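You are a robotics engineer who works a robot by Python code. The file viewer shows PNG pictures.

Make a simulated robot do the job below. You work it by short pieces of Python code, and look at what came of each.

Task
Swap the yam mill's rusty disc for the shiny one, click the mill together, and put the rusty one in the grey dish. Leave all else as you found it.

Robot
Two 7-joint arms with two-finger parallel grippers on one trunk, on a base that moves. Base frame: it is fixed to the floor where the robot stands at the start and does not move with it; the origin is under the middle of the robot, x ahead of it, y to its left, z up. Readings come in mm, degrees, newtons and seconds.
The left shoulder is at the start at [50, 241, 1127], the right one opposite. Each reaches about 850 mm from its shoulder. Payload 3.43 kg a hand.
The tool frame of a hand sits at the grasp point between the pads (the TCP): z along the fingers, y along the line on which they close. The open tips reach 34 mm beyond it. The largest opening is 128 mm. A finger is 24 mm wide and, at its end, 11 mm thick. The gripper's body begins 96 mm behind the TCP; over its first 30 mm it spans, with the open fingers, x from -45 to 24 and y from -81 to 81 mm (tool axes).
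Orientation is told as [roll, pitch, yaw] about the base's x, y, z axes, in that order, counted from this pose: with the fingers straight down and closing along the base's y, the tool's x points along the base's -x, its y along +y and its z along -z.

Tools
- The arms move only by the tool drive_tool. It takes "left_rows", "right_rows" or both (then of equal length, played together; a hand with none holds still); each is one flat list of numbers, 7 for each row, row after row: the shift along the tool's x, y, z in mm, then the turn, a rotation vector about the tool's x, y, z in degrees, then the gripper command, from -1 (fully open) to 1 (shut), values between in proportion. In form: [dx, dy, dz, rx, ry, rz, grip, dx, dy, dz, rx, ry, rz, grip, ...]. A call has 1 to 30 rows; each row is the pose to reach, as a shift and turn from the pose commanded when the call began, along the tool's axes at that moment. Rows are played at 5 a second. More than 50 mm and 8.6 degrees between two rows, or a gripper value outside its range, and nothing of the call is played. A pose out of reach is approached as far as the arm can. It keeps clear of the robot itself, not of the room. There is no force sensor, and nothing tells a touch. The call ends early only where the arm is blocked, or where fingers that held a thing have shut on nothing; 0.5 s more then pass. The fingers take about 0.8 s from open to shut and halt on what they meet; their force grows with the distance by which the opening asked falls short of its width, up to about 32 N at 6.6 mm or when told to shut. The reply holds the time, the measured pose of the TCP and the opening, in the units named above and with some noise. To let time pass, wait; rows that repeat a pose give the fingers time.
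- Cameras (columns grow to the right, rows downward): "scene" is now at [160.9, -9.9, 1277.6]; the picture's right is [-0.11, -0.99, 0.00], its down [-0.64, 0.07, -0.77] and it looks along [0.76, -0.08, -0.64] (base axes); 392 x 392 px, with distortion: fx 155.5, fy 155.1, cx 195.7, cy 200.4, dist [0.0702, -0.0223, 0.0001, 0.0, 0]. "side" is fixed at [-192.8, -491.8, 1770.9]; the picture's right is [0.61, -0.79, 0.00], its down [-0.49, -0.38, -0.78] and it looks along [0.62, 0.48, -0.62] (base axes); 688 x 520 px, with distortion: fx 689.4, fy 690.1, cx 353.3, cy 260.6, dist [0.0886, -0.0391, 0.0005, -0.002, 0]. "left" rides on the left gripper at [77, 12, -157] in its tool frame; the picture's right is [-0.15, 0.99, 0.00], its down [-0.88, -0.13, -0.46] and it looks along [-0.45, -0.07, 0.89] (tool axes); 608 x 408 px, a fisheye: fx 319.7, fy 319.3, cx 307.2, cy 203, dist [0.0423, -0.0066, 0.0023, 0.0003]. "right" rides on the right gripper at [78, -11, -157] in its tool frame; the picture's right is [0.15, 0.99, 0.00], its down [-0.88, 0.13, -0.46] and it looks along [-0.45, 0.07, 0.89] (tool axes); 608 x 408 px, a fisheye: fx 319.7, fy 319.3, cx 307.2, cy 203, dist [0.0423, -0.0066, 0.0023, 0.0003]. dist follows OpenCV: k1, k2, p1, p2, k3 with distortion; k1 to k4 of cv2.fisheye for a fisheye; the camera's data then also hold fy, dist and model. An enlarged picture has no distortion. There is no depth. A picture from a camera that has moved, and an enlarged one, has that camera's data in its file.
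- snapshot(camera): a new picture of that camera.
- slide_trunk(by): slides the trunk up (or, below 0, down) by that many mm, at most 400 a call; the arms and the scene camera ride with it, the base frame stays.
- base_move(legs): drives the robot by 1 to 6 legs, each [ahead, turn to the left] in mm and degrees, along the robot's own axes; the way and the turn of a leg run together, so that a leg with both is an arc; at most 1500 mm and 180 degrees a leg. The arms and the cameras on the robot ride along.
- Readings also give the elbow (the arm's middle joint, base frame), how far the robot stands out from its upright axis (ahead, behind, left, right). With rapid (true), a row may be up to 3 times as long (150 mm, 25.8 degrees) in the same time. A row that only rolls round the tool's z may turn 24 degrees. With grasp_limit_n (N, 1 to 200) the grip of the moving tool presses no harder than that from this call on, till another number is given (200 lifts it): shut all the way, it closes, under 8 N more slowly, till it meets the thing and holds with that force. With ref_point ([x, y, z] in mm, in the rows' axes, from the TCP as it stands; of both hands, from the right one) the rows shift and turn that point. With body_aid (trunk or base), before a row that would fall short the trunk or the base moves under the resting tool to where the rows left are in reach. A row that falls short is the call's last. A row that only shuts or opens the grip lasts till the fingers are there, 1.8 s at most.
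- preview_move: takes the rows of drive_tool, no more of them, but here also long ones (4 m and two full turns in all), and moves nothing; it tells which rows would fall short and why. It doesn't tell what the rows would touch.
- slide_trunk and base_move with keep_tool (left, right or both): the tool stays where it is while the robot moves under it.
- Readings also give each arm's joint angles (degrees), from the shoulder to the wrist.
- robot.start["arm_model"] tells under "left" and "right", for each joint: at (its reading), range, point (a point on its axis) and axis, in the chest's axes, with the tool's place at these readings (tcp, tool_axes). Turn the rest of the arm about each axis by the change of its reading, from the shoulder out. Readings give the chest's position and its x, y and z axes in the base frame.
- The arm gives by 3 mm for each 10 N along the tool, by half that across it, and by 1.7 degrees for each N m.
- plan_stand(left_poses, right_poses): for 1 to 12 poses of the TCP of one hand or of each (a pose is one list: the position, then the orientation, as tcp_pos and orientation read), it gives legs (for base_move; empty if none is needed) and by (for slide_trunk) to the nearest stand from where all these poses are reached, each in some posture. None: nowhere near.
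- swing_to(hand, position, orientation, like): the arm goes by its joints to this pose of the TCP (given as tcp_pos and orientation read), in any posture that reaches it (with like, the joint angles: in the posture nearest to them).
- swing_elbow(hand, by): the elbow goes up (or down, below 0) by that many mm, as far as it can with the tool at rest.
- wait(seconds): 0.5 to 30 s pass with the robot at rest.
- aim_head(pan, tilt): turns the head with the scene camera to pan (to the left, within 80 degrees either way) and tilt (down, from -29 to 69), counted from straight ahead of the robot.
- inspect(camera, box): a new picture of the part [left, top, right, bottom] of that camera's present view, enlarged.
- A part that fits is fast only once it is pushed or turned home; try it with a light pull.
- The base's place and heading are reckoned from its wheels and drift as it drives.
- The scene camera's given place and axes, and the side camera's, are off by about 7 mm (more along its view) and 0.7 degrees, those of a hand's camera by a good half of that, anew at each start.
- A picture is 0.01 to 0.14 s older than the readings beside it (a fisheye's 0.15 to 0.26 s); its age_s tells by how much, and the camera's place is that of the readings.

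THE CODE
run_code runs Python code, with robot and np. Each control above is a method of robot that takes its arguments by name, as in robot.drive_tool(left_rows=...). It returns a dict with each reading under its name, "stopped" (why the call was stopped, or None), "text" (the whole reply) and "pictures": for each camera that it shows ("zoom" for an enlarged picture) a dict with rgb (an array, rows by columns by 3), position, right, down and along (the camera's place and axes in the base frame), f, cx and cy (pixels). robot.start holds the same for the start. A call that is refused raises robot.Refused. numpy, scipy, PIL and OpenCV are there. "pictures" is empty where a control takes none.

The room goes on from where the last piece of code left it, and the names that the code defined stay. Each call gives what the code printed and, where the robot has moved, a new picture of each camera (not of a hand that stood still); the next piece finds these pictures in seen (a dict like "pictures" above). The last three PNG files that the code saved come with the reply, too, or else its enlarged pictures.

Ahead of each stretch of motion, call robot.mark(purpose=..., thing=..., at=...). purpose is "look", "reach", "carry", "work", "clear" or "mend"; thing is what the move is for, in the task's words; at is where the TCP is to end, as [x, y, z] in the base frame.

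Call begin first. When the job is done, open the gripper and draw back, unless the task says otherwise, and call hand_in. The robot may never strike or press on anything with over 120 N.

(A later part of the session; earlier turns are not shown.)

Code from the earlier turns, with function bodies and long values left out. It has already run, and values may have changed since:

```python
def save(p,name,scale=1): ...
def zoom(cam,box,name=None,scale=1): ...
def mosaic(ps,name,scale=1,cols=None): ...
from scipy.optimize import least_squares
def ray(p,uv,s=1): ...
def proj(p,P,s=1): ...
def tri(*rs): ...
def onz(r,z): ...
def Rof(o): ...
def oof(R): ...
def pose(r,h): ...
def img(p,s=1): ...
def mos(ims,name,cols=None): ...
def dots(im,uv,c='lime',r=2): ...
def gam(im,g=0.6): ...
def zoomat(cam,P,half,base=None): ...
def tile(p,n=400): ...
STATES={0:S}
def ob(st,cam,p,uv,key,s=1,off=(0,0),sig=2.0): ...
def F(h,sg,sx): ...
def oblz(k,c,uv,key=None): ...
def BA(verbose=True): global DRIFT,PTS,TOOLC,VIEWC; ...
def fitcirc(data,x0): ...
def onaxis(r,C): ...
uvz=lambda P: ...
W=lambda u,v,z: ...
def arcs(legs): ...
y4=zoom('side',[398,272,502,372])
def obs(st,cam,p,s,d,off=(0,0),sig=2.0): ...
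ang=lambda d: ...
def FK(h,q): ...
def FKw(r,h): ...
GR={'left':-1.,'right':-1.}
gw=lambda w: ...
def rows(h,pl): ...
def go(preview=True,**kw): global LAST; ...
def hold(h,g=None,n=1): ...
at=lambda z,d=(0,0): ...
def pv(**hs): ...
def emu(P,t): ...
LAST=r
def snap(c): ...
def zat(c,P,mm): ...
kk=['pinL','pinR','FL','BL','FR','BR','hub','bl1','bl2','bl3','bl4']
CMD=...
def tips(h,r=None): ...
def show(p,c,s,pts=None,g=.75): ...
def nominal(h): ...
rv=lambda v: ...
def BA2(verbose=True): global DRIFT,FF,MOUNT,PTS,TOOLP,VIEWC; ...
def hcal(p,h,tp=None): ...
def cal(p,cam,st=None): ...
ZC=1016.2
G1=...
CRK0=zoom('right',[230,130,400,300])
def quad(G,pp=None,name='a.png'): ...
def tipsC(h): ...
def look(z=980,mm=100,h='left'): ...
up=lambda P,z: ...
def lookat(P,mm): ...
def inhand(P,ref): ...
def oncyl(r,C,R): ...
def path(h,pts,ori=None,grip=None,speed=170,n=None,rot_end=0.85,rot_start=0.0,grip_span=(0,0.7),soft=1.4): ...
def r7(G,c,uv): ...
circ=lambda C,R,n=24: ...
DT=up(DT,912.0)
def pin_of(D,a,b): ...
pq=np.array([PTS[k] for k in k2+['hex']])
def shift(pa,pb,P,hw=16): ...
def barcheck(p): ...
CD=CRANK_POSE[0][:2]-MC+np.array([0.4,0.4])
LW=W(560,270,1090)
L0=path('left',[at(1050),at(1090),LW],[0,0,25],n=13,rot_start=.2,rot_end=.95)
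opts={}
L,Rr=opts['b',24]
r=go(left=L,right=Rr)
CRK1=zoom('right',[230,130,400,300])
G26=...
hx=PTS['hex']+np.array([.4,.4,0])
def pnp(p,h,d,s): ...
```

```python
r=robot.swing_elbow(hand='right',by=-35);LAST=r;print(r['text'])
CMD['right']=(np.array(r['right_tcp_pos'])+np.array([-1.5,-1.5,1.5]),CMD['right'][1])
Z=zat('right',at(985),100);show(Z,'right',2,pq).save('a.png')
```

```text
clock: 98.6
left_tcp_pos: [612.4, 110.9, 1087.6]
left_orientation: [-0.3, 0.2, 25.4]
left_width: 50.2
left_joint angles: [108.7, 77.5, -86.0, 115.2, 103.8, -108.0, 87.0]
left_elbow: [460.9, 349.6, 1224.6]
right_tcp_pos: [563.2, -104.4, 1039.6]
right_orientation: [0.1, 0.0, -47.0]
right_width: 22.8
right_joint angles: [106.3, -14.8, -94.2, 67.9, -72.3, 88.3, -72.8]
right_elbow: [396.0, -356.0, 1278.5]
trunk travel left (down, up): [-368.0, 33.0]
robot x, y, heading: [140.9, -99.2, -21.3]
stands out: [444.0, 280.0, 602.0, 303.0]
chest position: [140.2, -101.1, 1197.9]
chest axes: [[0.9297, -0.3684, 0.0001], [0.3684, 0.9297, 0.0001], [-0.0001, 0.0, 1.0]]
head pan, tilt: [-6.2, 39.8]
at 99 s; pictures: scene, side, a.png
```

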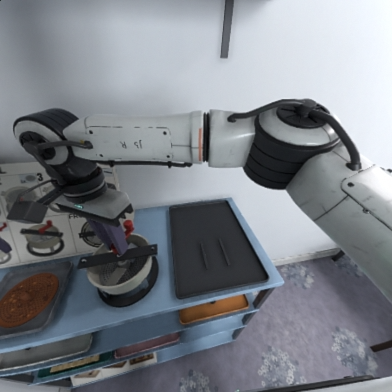

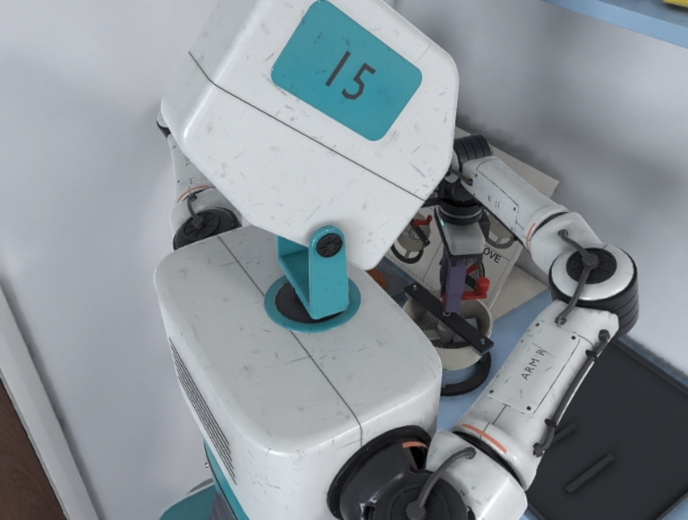

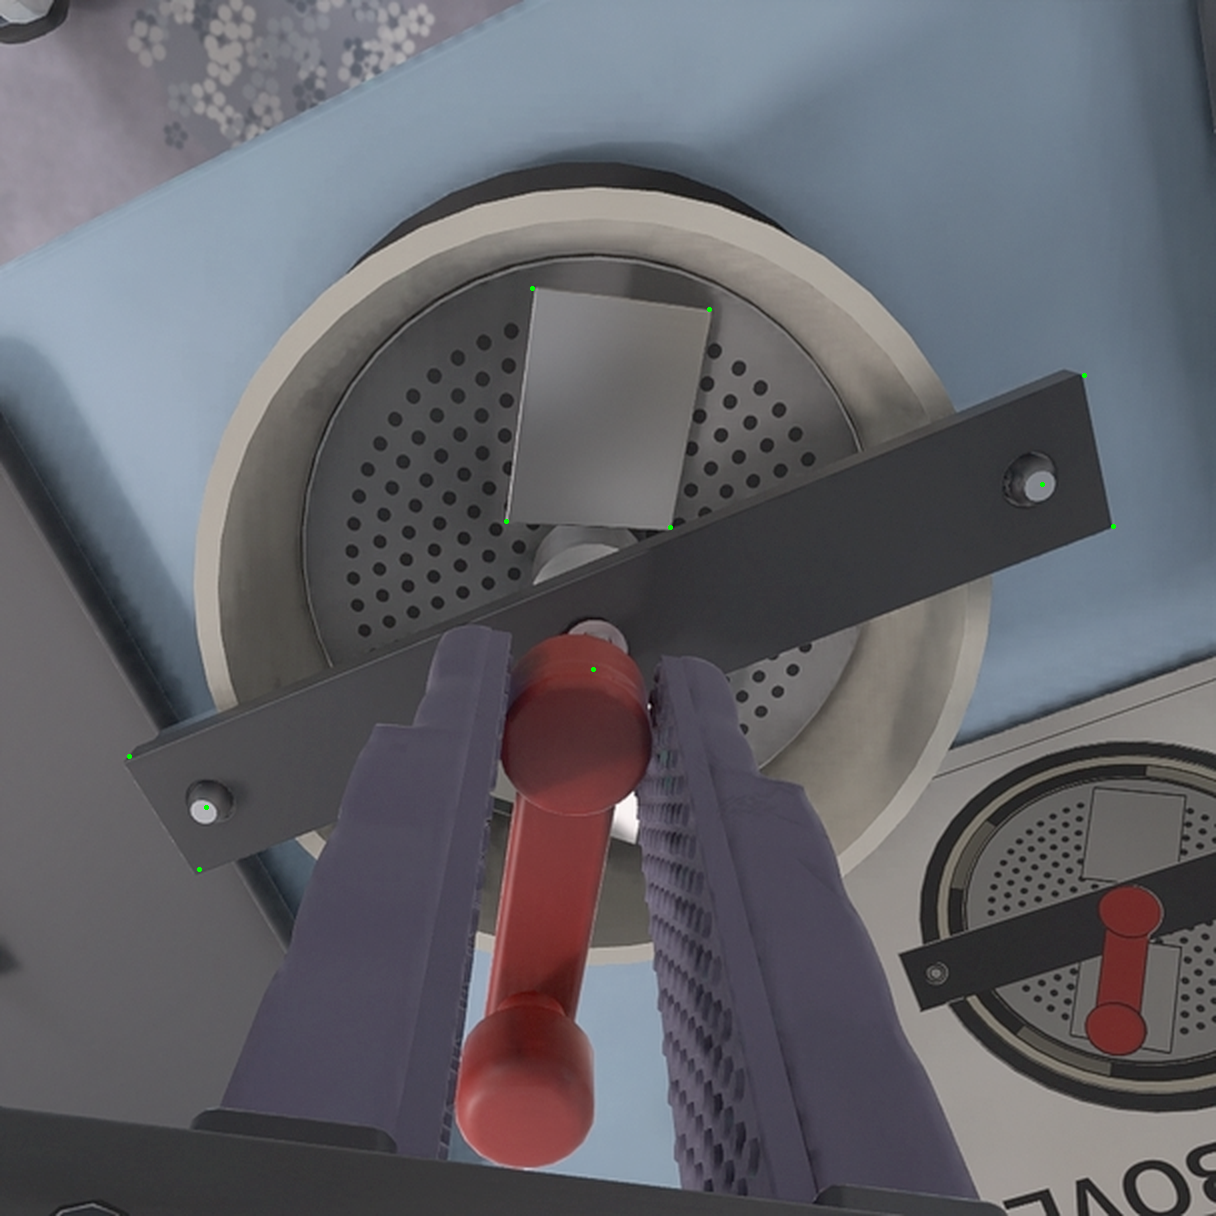

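```python
t_,o_,e_=pnp(Z,'right',dict(pinL=(1040,486),pinR=(202,811),FL=(1082,377),BL=(1112,527),FR=(127,761),BR=(199,873)),2);print(t_,o_,e_)
CMD['right']=(t_,CMD['right'][1])
CH=np.array([563.35,-102.3,1016.2])
r=go(right=path('right',[up(CH,1037),up(CH,1031.5)],[0,0,-46.9],n=4));print([l for l in r['text'].split('\n') if 'reach' in l])
Z=zat('right',at(985),100);show(Z,'right',2,pq).save('b.png')
G27={'scene':zat('scene',at(995),45),'left':zat('left',at(995),35),'side':zat('side',at(985),70)}
quad(G27,np.r_[pq,circ(up(hx,994.8),12,12),[up(hx,1014.9),PTS['knob']+[0,0,15.3]]])
```

```text
[ 561.68 -105.36 1040.44] [  0.06  -0.03 -46.95] 2.2096074677572233
right cmd [ 563.35 -102.3  1031.5 ] [  0.    0.  -46.9] err [ 1.95 -0.6   0.3 ] [0.1, 0.0, -47.0] w 22.8 q [105.4, -15.2, -95.0, 67.5, -72.8, 87.5, -72.9] elbow uvz [ 480. -235. 1274.]
t 99.8 stopped None chest [140.3, -101.1, 1197.8]
[]
at 100 s; pictures: scene, right, side, b.png, a.png
```

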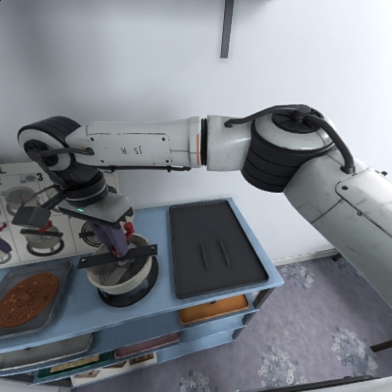

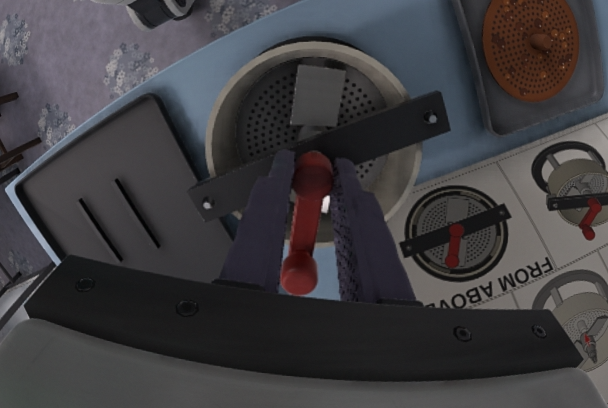

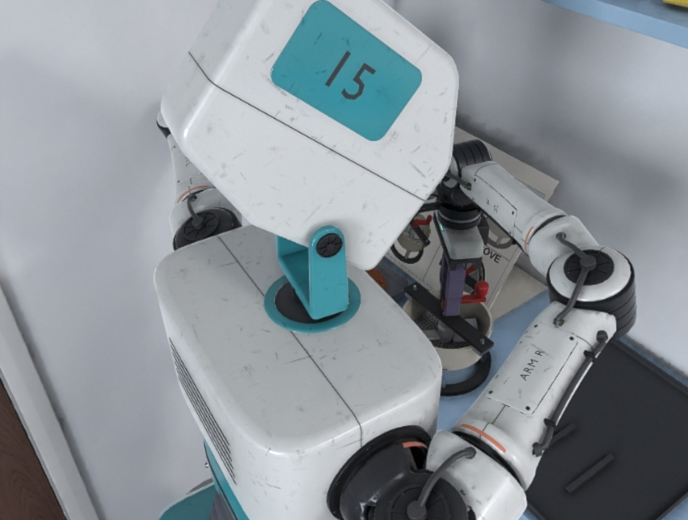

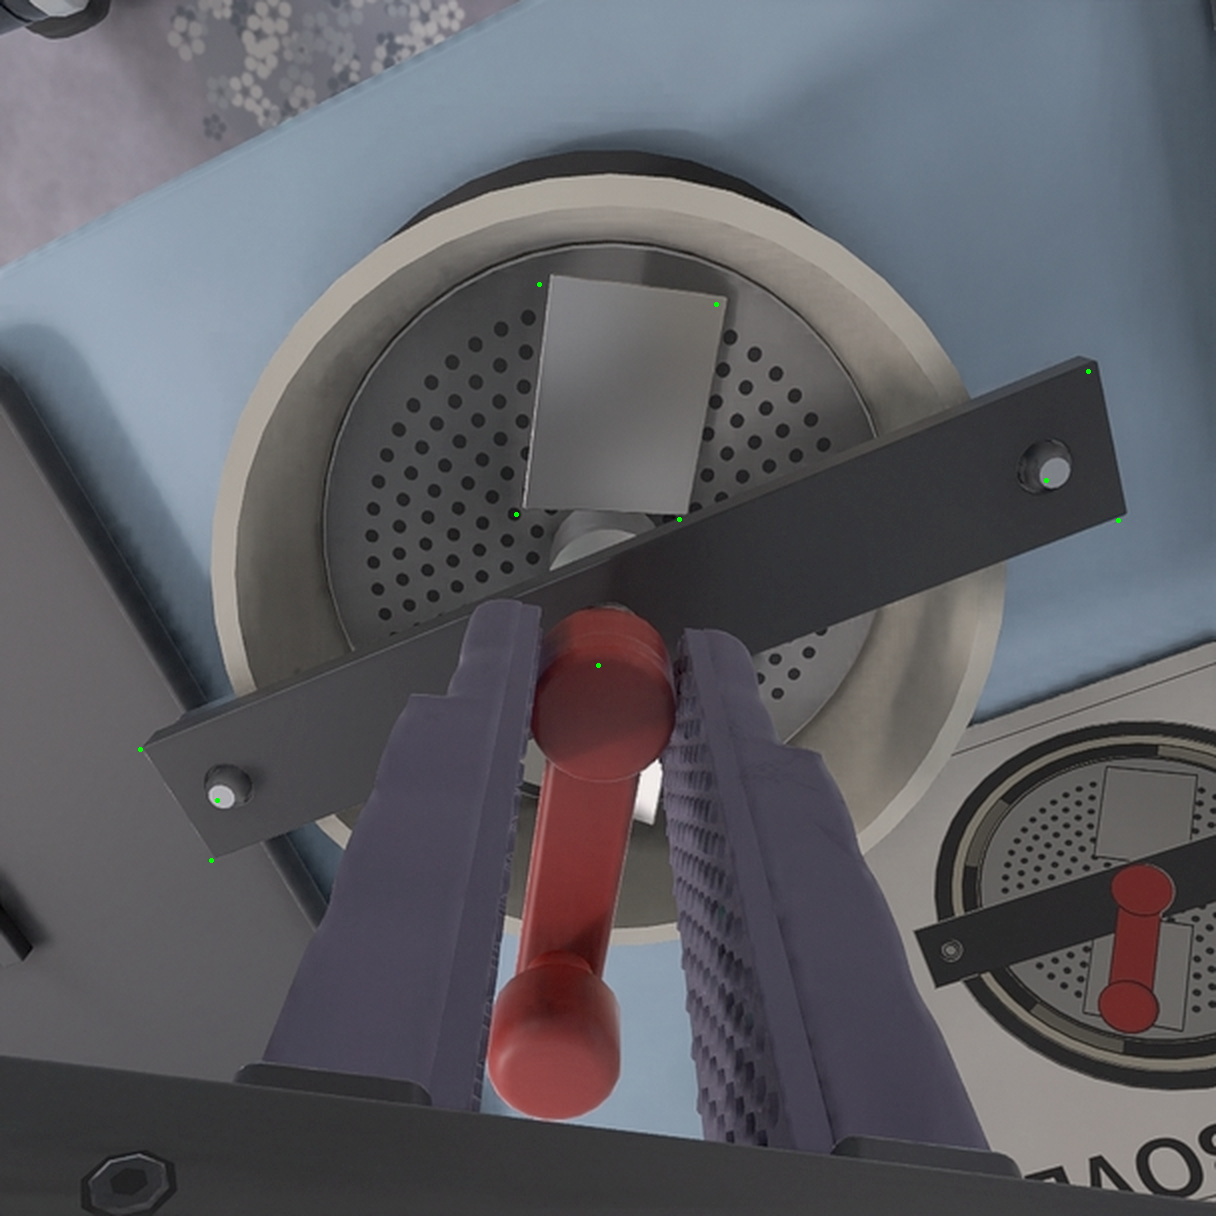

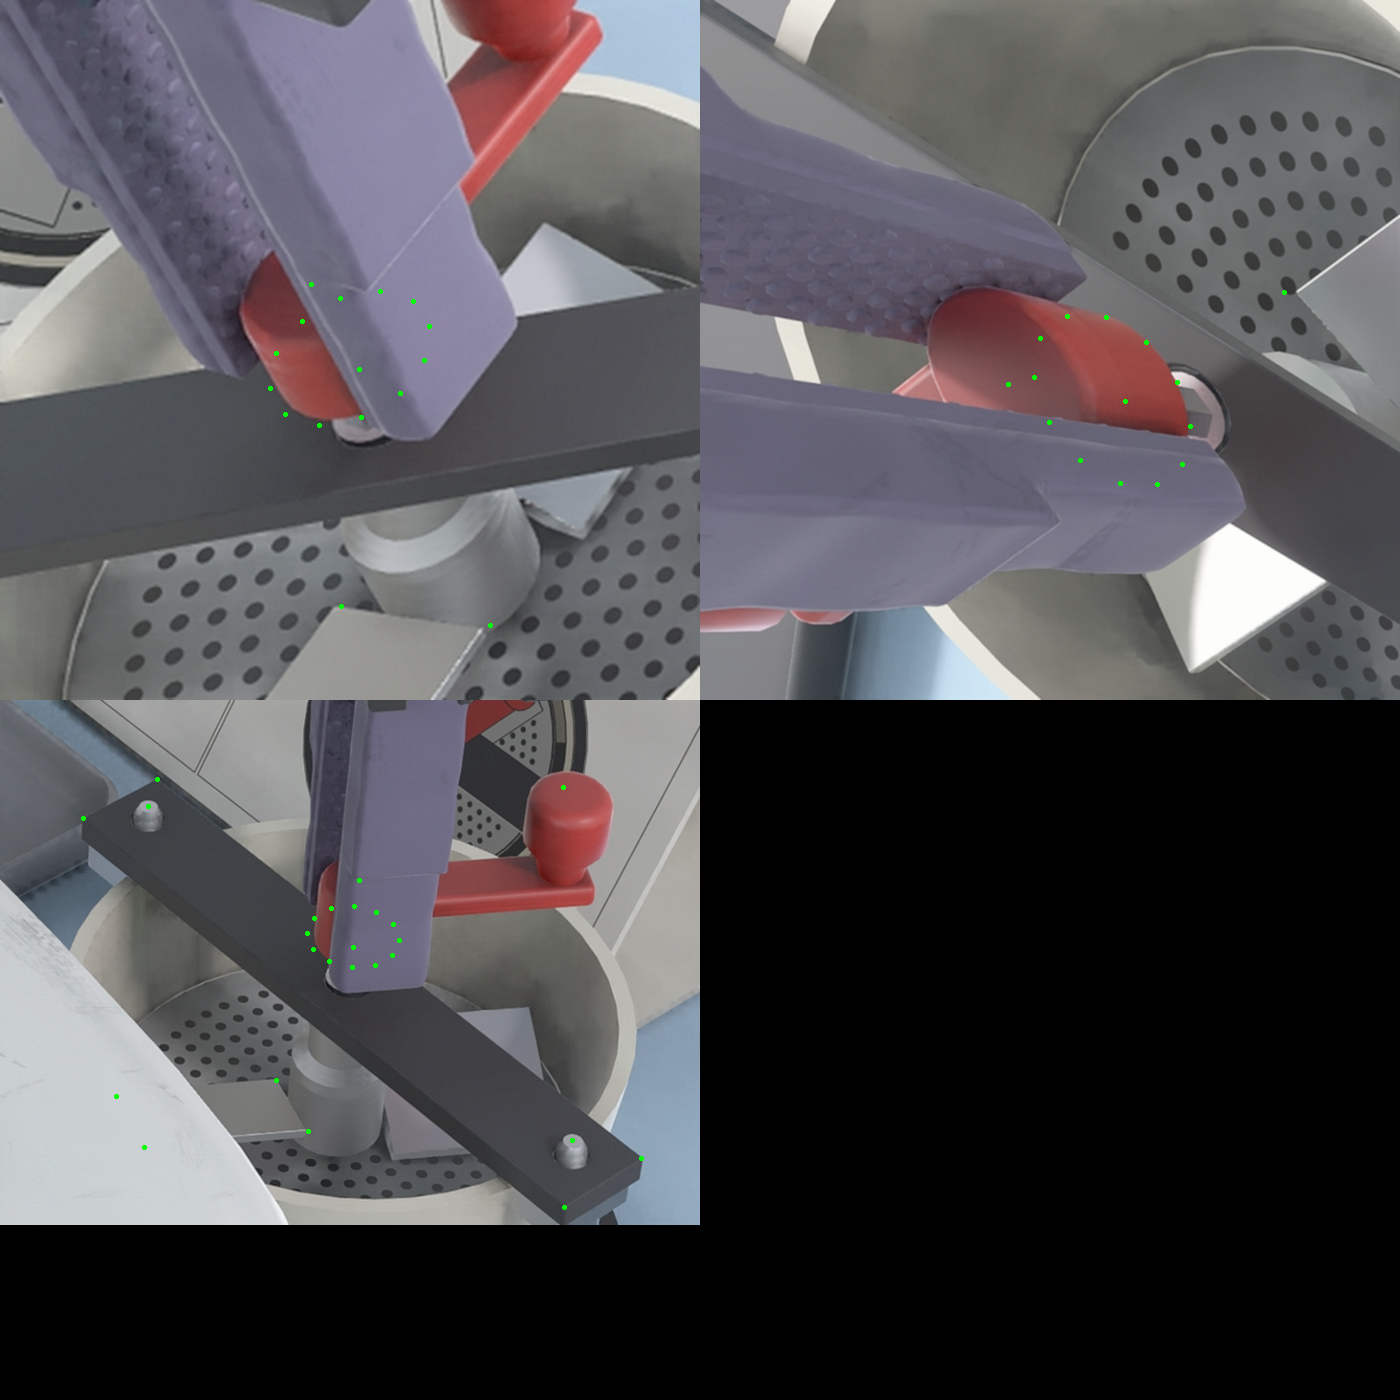

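```python
t_,o_,e_=pnp(Z,'right',dict(pinL=(1054,473),pinR=(222,796),FL=(1097,363),BL=(1127,513),FR=(145,745),BR=(217,859)),2);print(t_,o_,e_)
cor=(CH-t_)[:2];print(cor);assert np.linalg.norm(cor)<2.6
CC=CH+np.r_[cor,0]
robot.mark(purpose='work',thing='yam mill crank',at=list(CH))
pl=path('right',[up(CC,1031),up(CC,1029),up(CC,1015.8)],n=8,soft=1.1);print(np.array([p[0] for p in pl]))
r=go(right=pl);print([l for l in r['text'].split('\n') if 'reach' in l])
G28={'scene':zat('scene',at(980),100),'right':zat('right',at(990),100),'left':zat('left',at(985),60),'side':zat('side',at(985),70)}
quad(G28,np.array([PTS[k] for k in kk]))
print([(p['f'],p['cx'],p['cy']) for p in(G1['side'],G28['side'])])
def crankcheck(p):
    print('  knob',shift(G1['side'],p,PTS['knob'],26),' hub',shift(G1['side'],p,at(996)+np.array([-8.5,8.5,0]),14))
crankcheck(G28['side'])
```

```text
[ 563.5  -104.02 1031.26] [  0.09   0.01 -47.01] 1.6211909084732952
[-0.15  1.72]
[[ 563.29 -101.65 1031.26]
 [ 563.2  -100.58 1029.79]
 [ 563.2  -100.58 1026.95]
 [ 563.2  -100.58 1023.73]
 [ 563.2  -100.58 1020.59]
 [ 563.2  -100.58 1018.  ]
 [ 563.2  -100.58 1016.33]
 [ 563.2  -100.58 1015.8 ]]
right cmd [ 563.2  -100.58 1015.8 ] [  0.    0.  -46.9] err [ 2.8  -1.22 -0.5 ] [0.0, -0.1, -47.0] w 22.8 q [104.1, -15.6, -96.2, 67.9, -73.7, 86.2, -72.4] elbow uvz [ 480. -234. 1267.]
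t 101.8 stopped None chest [140.3, -101.0, 1197.8]
[]
[(4246.8, -232.1, -51.7), (4246.8, -232.1, -51.7)]
  knob ('dpx', [-0.875, -0.5], 'up mm', 0.17, 0.99)  hub ('dpx', [-1.5, -3.75], 'up mm', 1.36, 0.97)
at 102 s; pictures: scene, right, side, a.png
```

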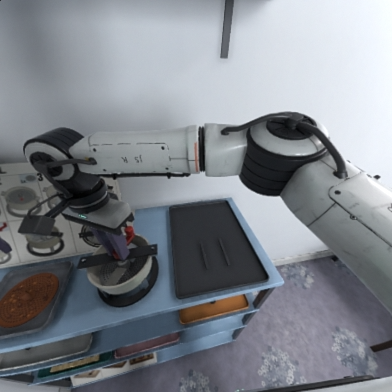

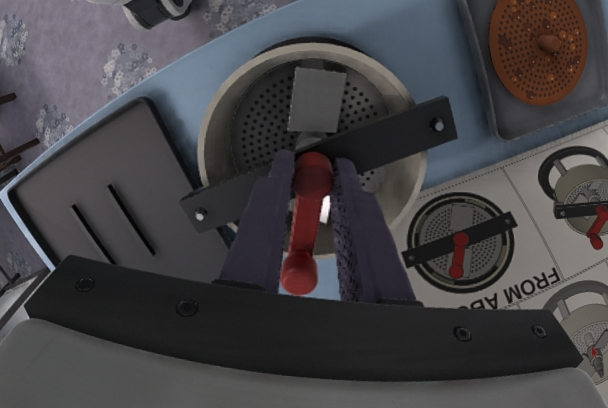

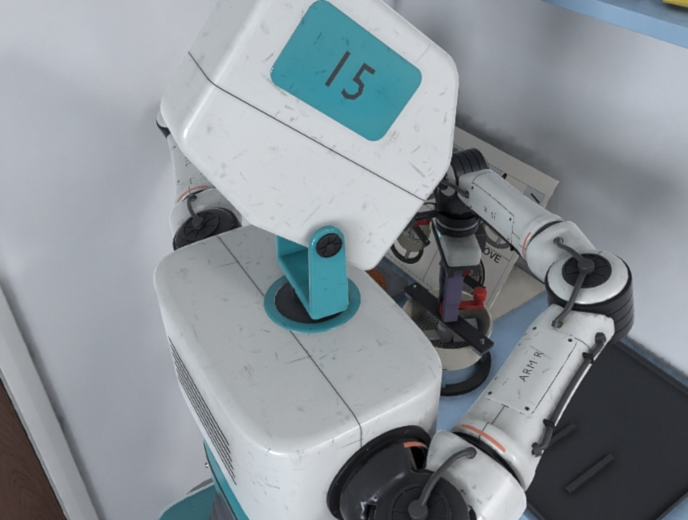

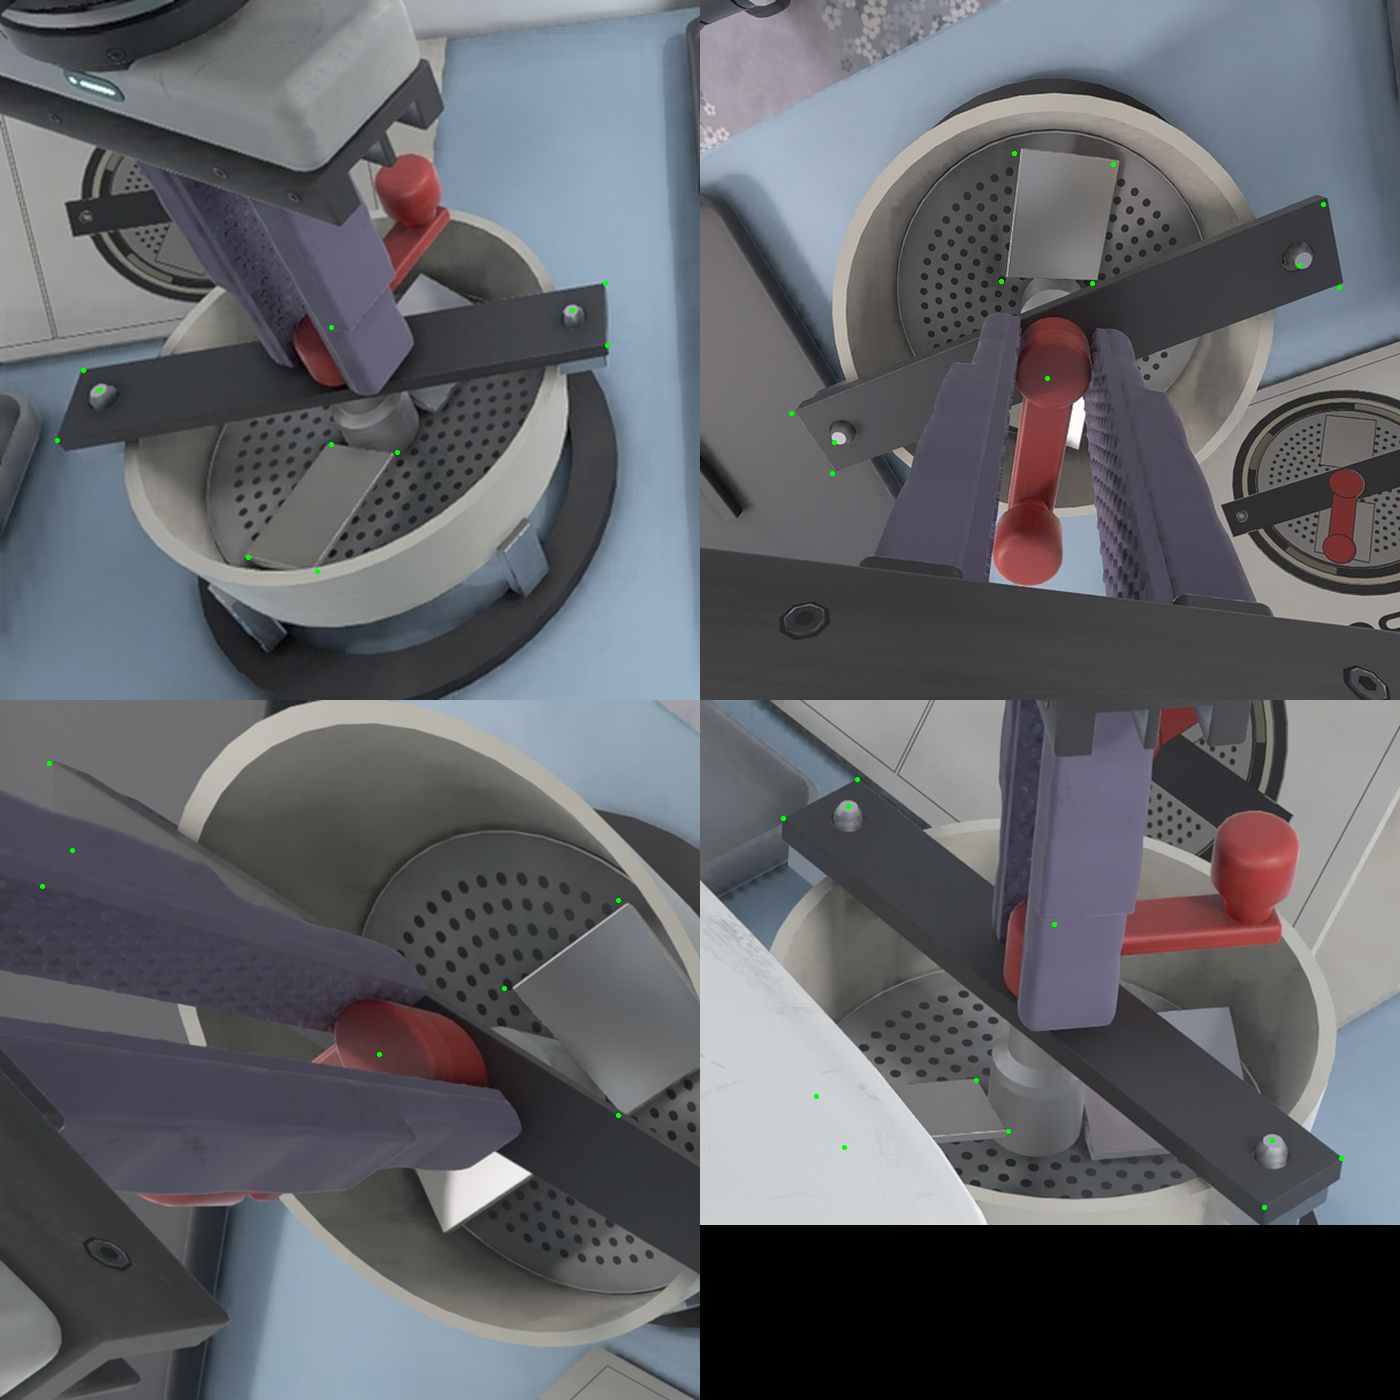

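```python
r=go(right=path('right',[up(CC,1009.3)],n=4));print([l for l in r['text'].split('\n') if 'reach' in l])
G29={'side':zat('side',at(985),70)};crankcheck(G29['side'])
print('rotor',shift(G1['side'],G29['side'],PTS['bl6'],10),shift(G28['side'],G29['side'],at(950)+np.array([-11,-8,0]),20))
CRK2=zoom('right',[230,130,400,300])
mos([gam(img(CRK0,1.2)),gam(img(CRK2,1.2))],'b.png')
mos([gam(img(G1['side'],1.5)),gam(img(G29['side'],1.5))],'c.png',1)
```

```text
right cmd [ 563.2  -100.58 1009.3 ] [  0.    0.  -46.9] err [ 2.9  -1.12  5.8 ] [0.2, -0.2, -47.2] w 22.8 q [104.0, -15.6, -96.2, 67.9, -73.9, 86.1, -72.4] elbow uvz [ 480. -237. 1266.]
t 102.7 stopped None chest [139.6, -99.1, 1197.1]
[]
  knob ('dpx', [-1.25, -0.625], 'up mm', 0.22, 0.99)  hub ('dpx', [-1.875, -3.125], 'up mm', 1.13, 0.96)
rotor ('dpx', [-0.5, 1.0], 'up mm', -0.38, 1.0) ('dpx', [-0.25, -0.25], 'up mm', 0.09, 0.99)
at 103 s; pictures: scene, side, b.png, c.png
```

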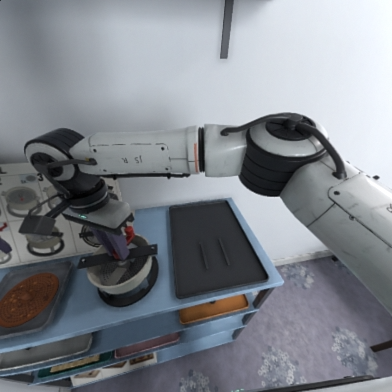

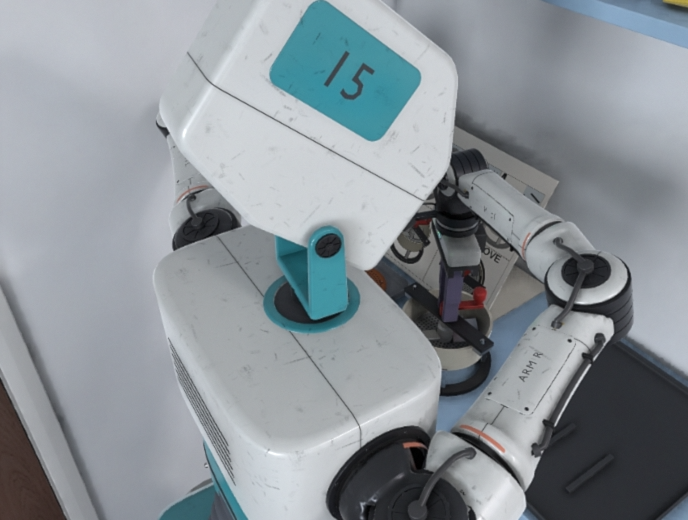

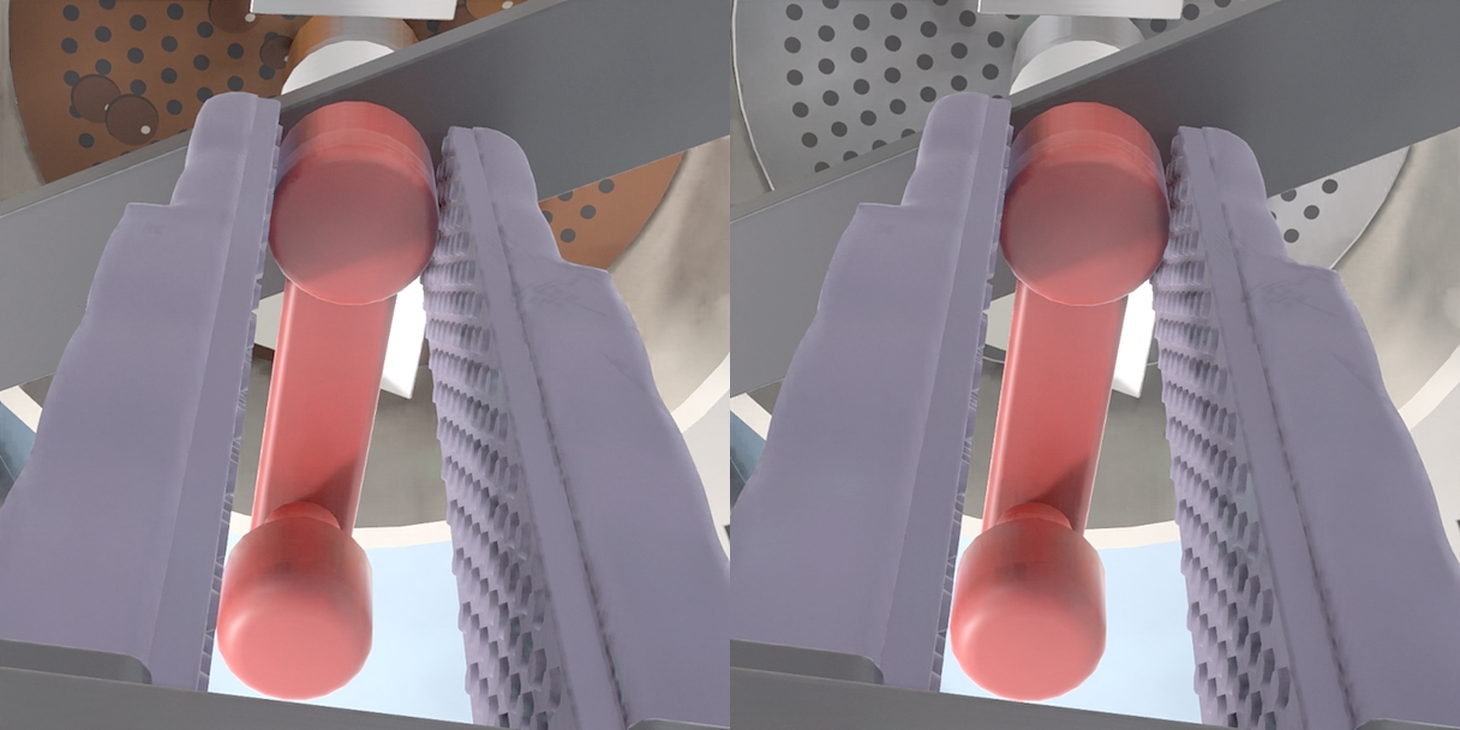

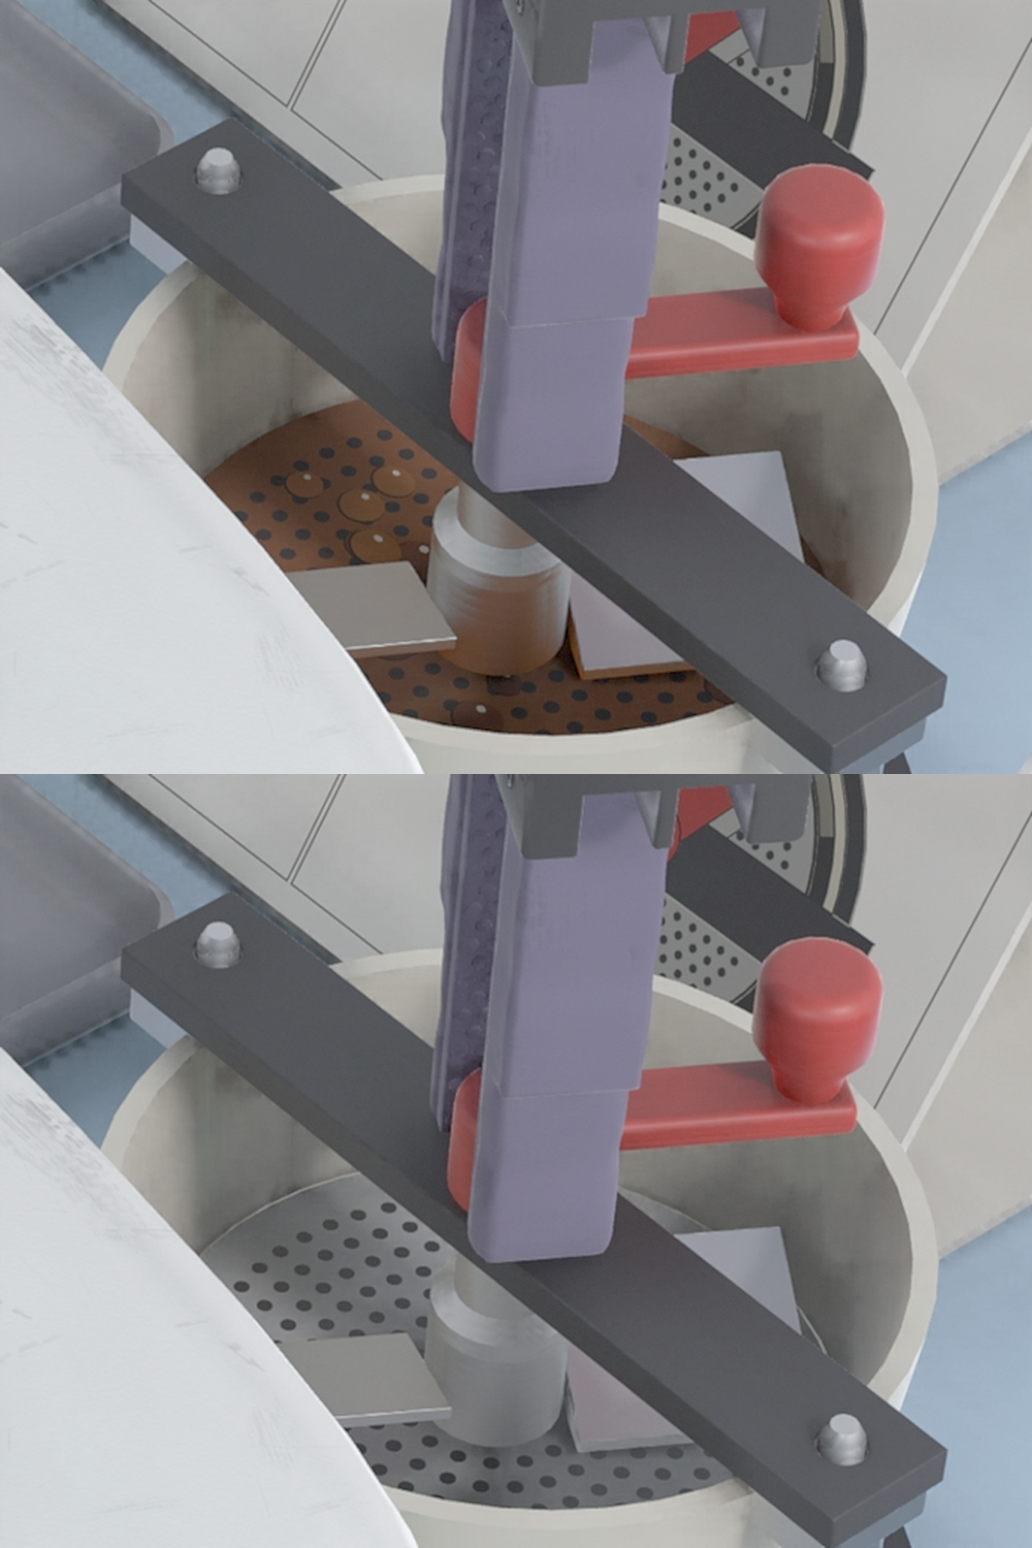

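```python
r=go(right=path('right',[up(CC,1019.2)],n=5))
G30={'side':zat('side',at(985),70)}
def cmp(a,b):
    print('knob',shift(a,b,PTS['knob'],26));print('blade',shift(a,b,PTS['bl6'],10),'rotor hub',shift(a,b,at(945)+np.array([-11,-8,0]),14));print('bar',shift(a,b,PTS['BR'],10))
cmp(G29['side'],G30['side'])
mos([gam(img(G29['side'],1.2)),gam(img(G30['side'],1.2))],'c.png',1)
```

```text
right cmd [ 563.2  -100.58 1019.2 ] [  0.    0.  -46.9] err [ 0.7  -0.62 -1.4 ] [-0.1, 0.0, -47.0] w 22.8 q [104.1, -15.5, -96.0, 68.0, -73.7, 86.3, -72.4] elbow uvz [ 479. -232. 1267.]
t 104.0 stopped None chest [140.1, -101.3, 1196.6]
knob ('dpx', [-2.0, -2.875], 'up mm', 1.0, 0.96)
blade ('dpx', [-1.25, -2.0], 'up mm', 0.76, 1.0) rotor hub ('dpx', [1.0, -2.5], 'up mm', 0.95, 0.95)
bar ('dpx', [0.0, 0.0], 'up mm', -0.0, 1.0)
at 104 s; pictures: scene, side, c.png
```

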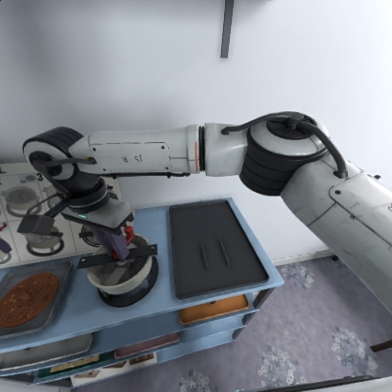

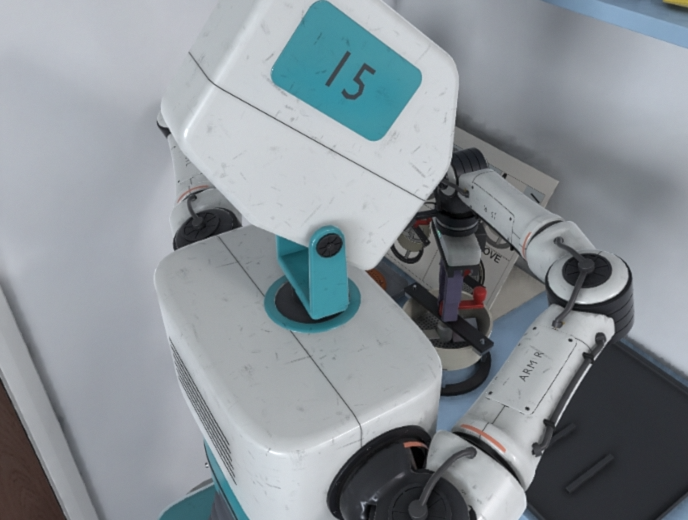

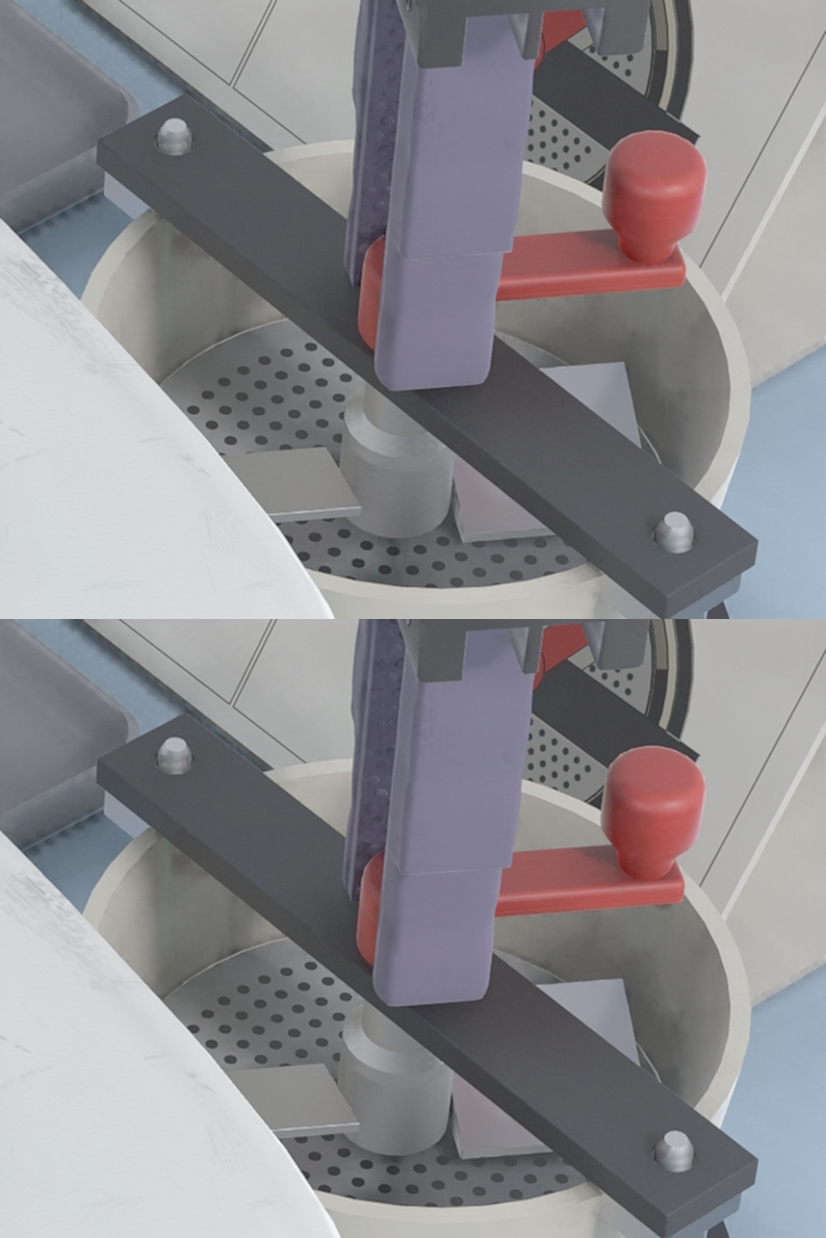

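```python
BODY=at(1130)+np.array([-50,-48,0])
B0=zat('side',BODY,50);H0=zat('right',at(985),100)
robot.mark(purpose='clear',thing='yam mill crank',at=list(W(470,-200,1130)))
r=go(right=hold('right',gw(60)))
B1=zat('side',BODY,50);H1=zat('right',at(985),100)
print(shift(B0,B1,BODY,50))
G31={'side':zat('side',at(985),70)};cmp(G29['side'],G31['side'])
mos([img(B0),img(B1)],'c.png')
mos([gam(img(H0,1.5)),gam(img(H1,1.5))],'b.png')
```

```text
right cmd [ 563.2  -100.58 1019.2 ] [  0.    0.  -46.9] err [ 1.6  -0.62 -0.2 ] [0.0, 0.0, -47.0] w 60.0 q [104.3, -15.6, -95.8, 67.8, -73.6, 86.5, -72.5] elbow uvz [ 478. -233. 1265.]
t 104.9 stopped None chest [139.9, -101.3, 1196.7]
('dpx', [1.875, -10.625], 'up mm', 2.65, 0.84)
knob ('dpx', [-1.25, 0.375], 'up mm', -0.13, 0.98)
blade ('dpx', [-1.5, 0.625], 'up mm', -0.24, 0.99) rotor hub ('dpx', [1.375, 0.75], 'up mm', -0.29, 0.95)
bar ('dpx', [0.0, 0.0], 'up mm', -0.0, 1.0)
at 105 s; pictures: scene, right, side, c.png, b.png
```

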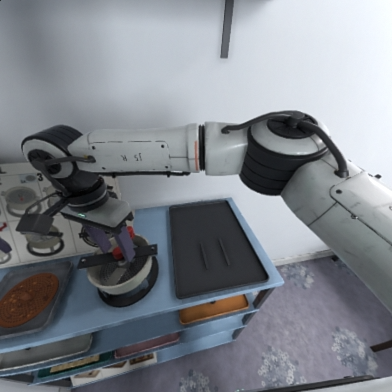

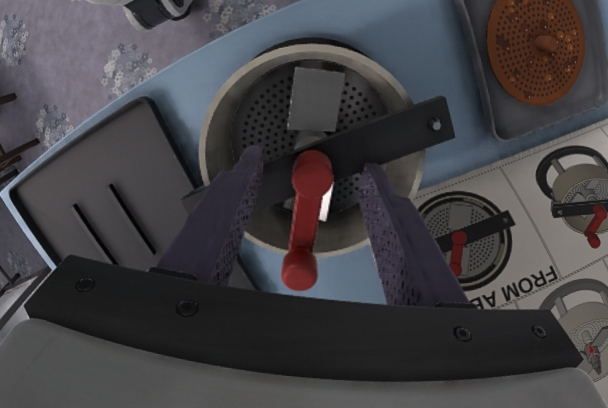

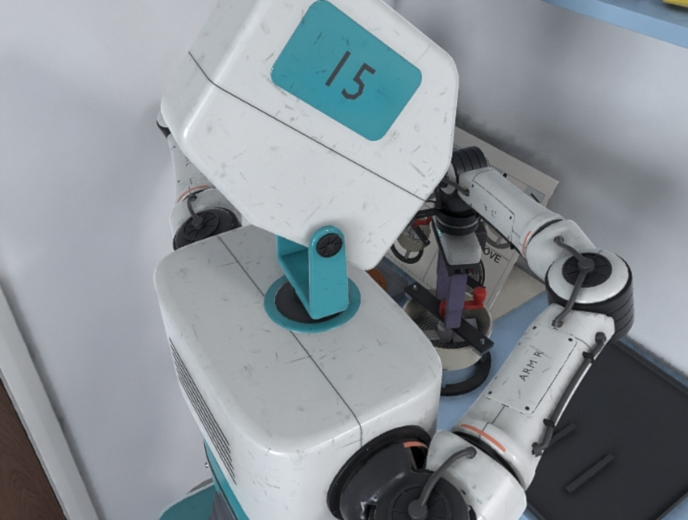

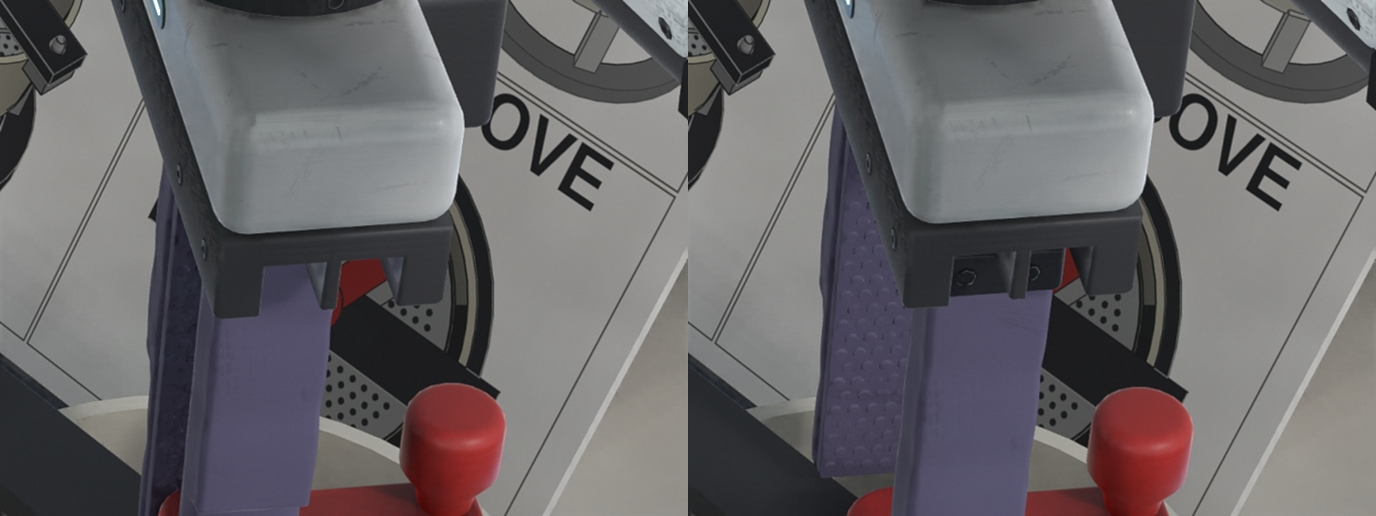

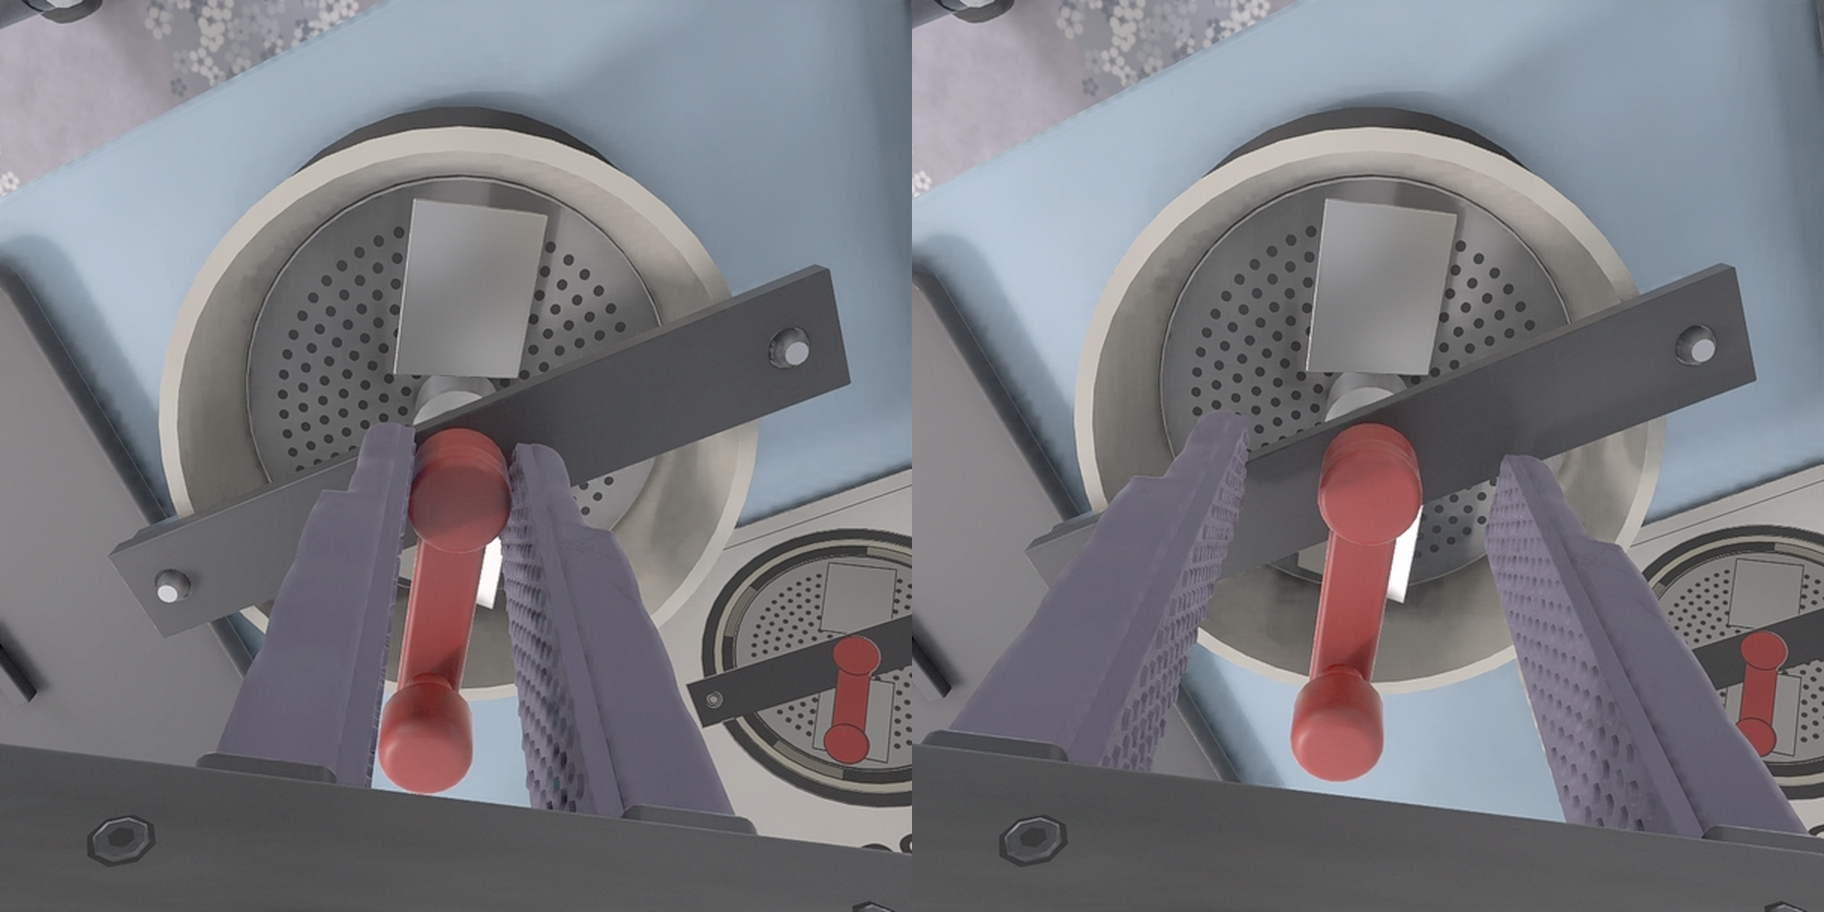

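```python
END=W(450,-200,1140)
Rr=path('right',[up(CC,1070),up(CC,1115),END],[0,0,-25],-1.,n=14,rot_start=.35,rot_end=1,grip_span=(.35,.9))
L=[(CMD['left'][0],CMD['left'][1],min(GR['left'],p[2])) for p in Rr]
robot.mark(purpose='clear',thing='yam mill',at=list(END))
r=go(left=L,right=Rr);print([l for l in r['text'].split('\n') if 'reach' in l])
G32={'scene':zat('scene',at(960),105),'right':zat('right',at(970),105),'left':zat('left',up(DT,880),110),'side':zat('side',at(985),70)}
quad(G32);cmp(G31['side'],G32['side'])
y5=zoom('side',[398,272,502,372]);mos([gam(img(y4,1.2)),gam(img(y5,1.2))],'b.png',1)
```

```text
left cmd [ 611.79  110.53 1090.  ] [ 0.  0. 25.] err [ 1.01  0.47 -0.4 ] [-0.2, 0.0, 24.8] w 126.6 q [108.7, 77.4, -85.8, 115.2, 103.8, -108.2, 86.7] elbow uvz [ 352.  460. 1224.]
right cmd [ 380.19 -312.98 1140.  ] [  0.   0. -25.] err [ 1.21 -1.32 -0.9 ] [0.1, -0.1, -25.0] w 127.0 q [113.7, 34.8, -77.6, 120.8, -59.5, 101.0, -85.5] elbow uvz [ 407. -488. 1307.]
t 108.1 stopped None chest [139.8, -101.4, 1196.1]
[]
knob ('dpx', [-1.125, -0.125], 'up mm', 0.04, 0.82)
blade ('dpx', [0.0, 0.125], 'up mm', -0.05, 1.0) rotor hub ('dpx', [-0.375, 0.125], 'up mm', -0.05, 0.97)
bar ('dpx', [-9.375, -5.75], 'up mm', 2.08, 0.56)
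at 108 s; pictures: scene, right, left, side, a.png, b.png
```

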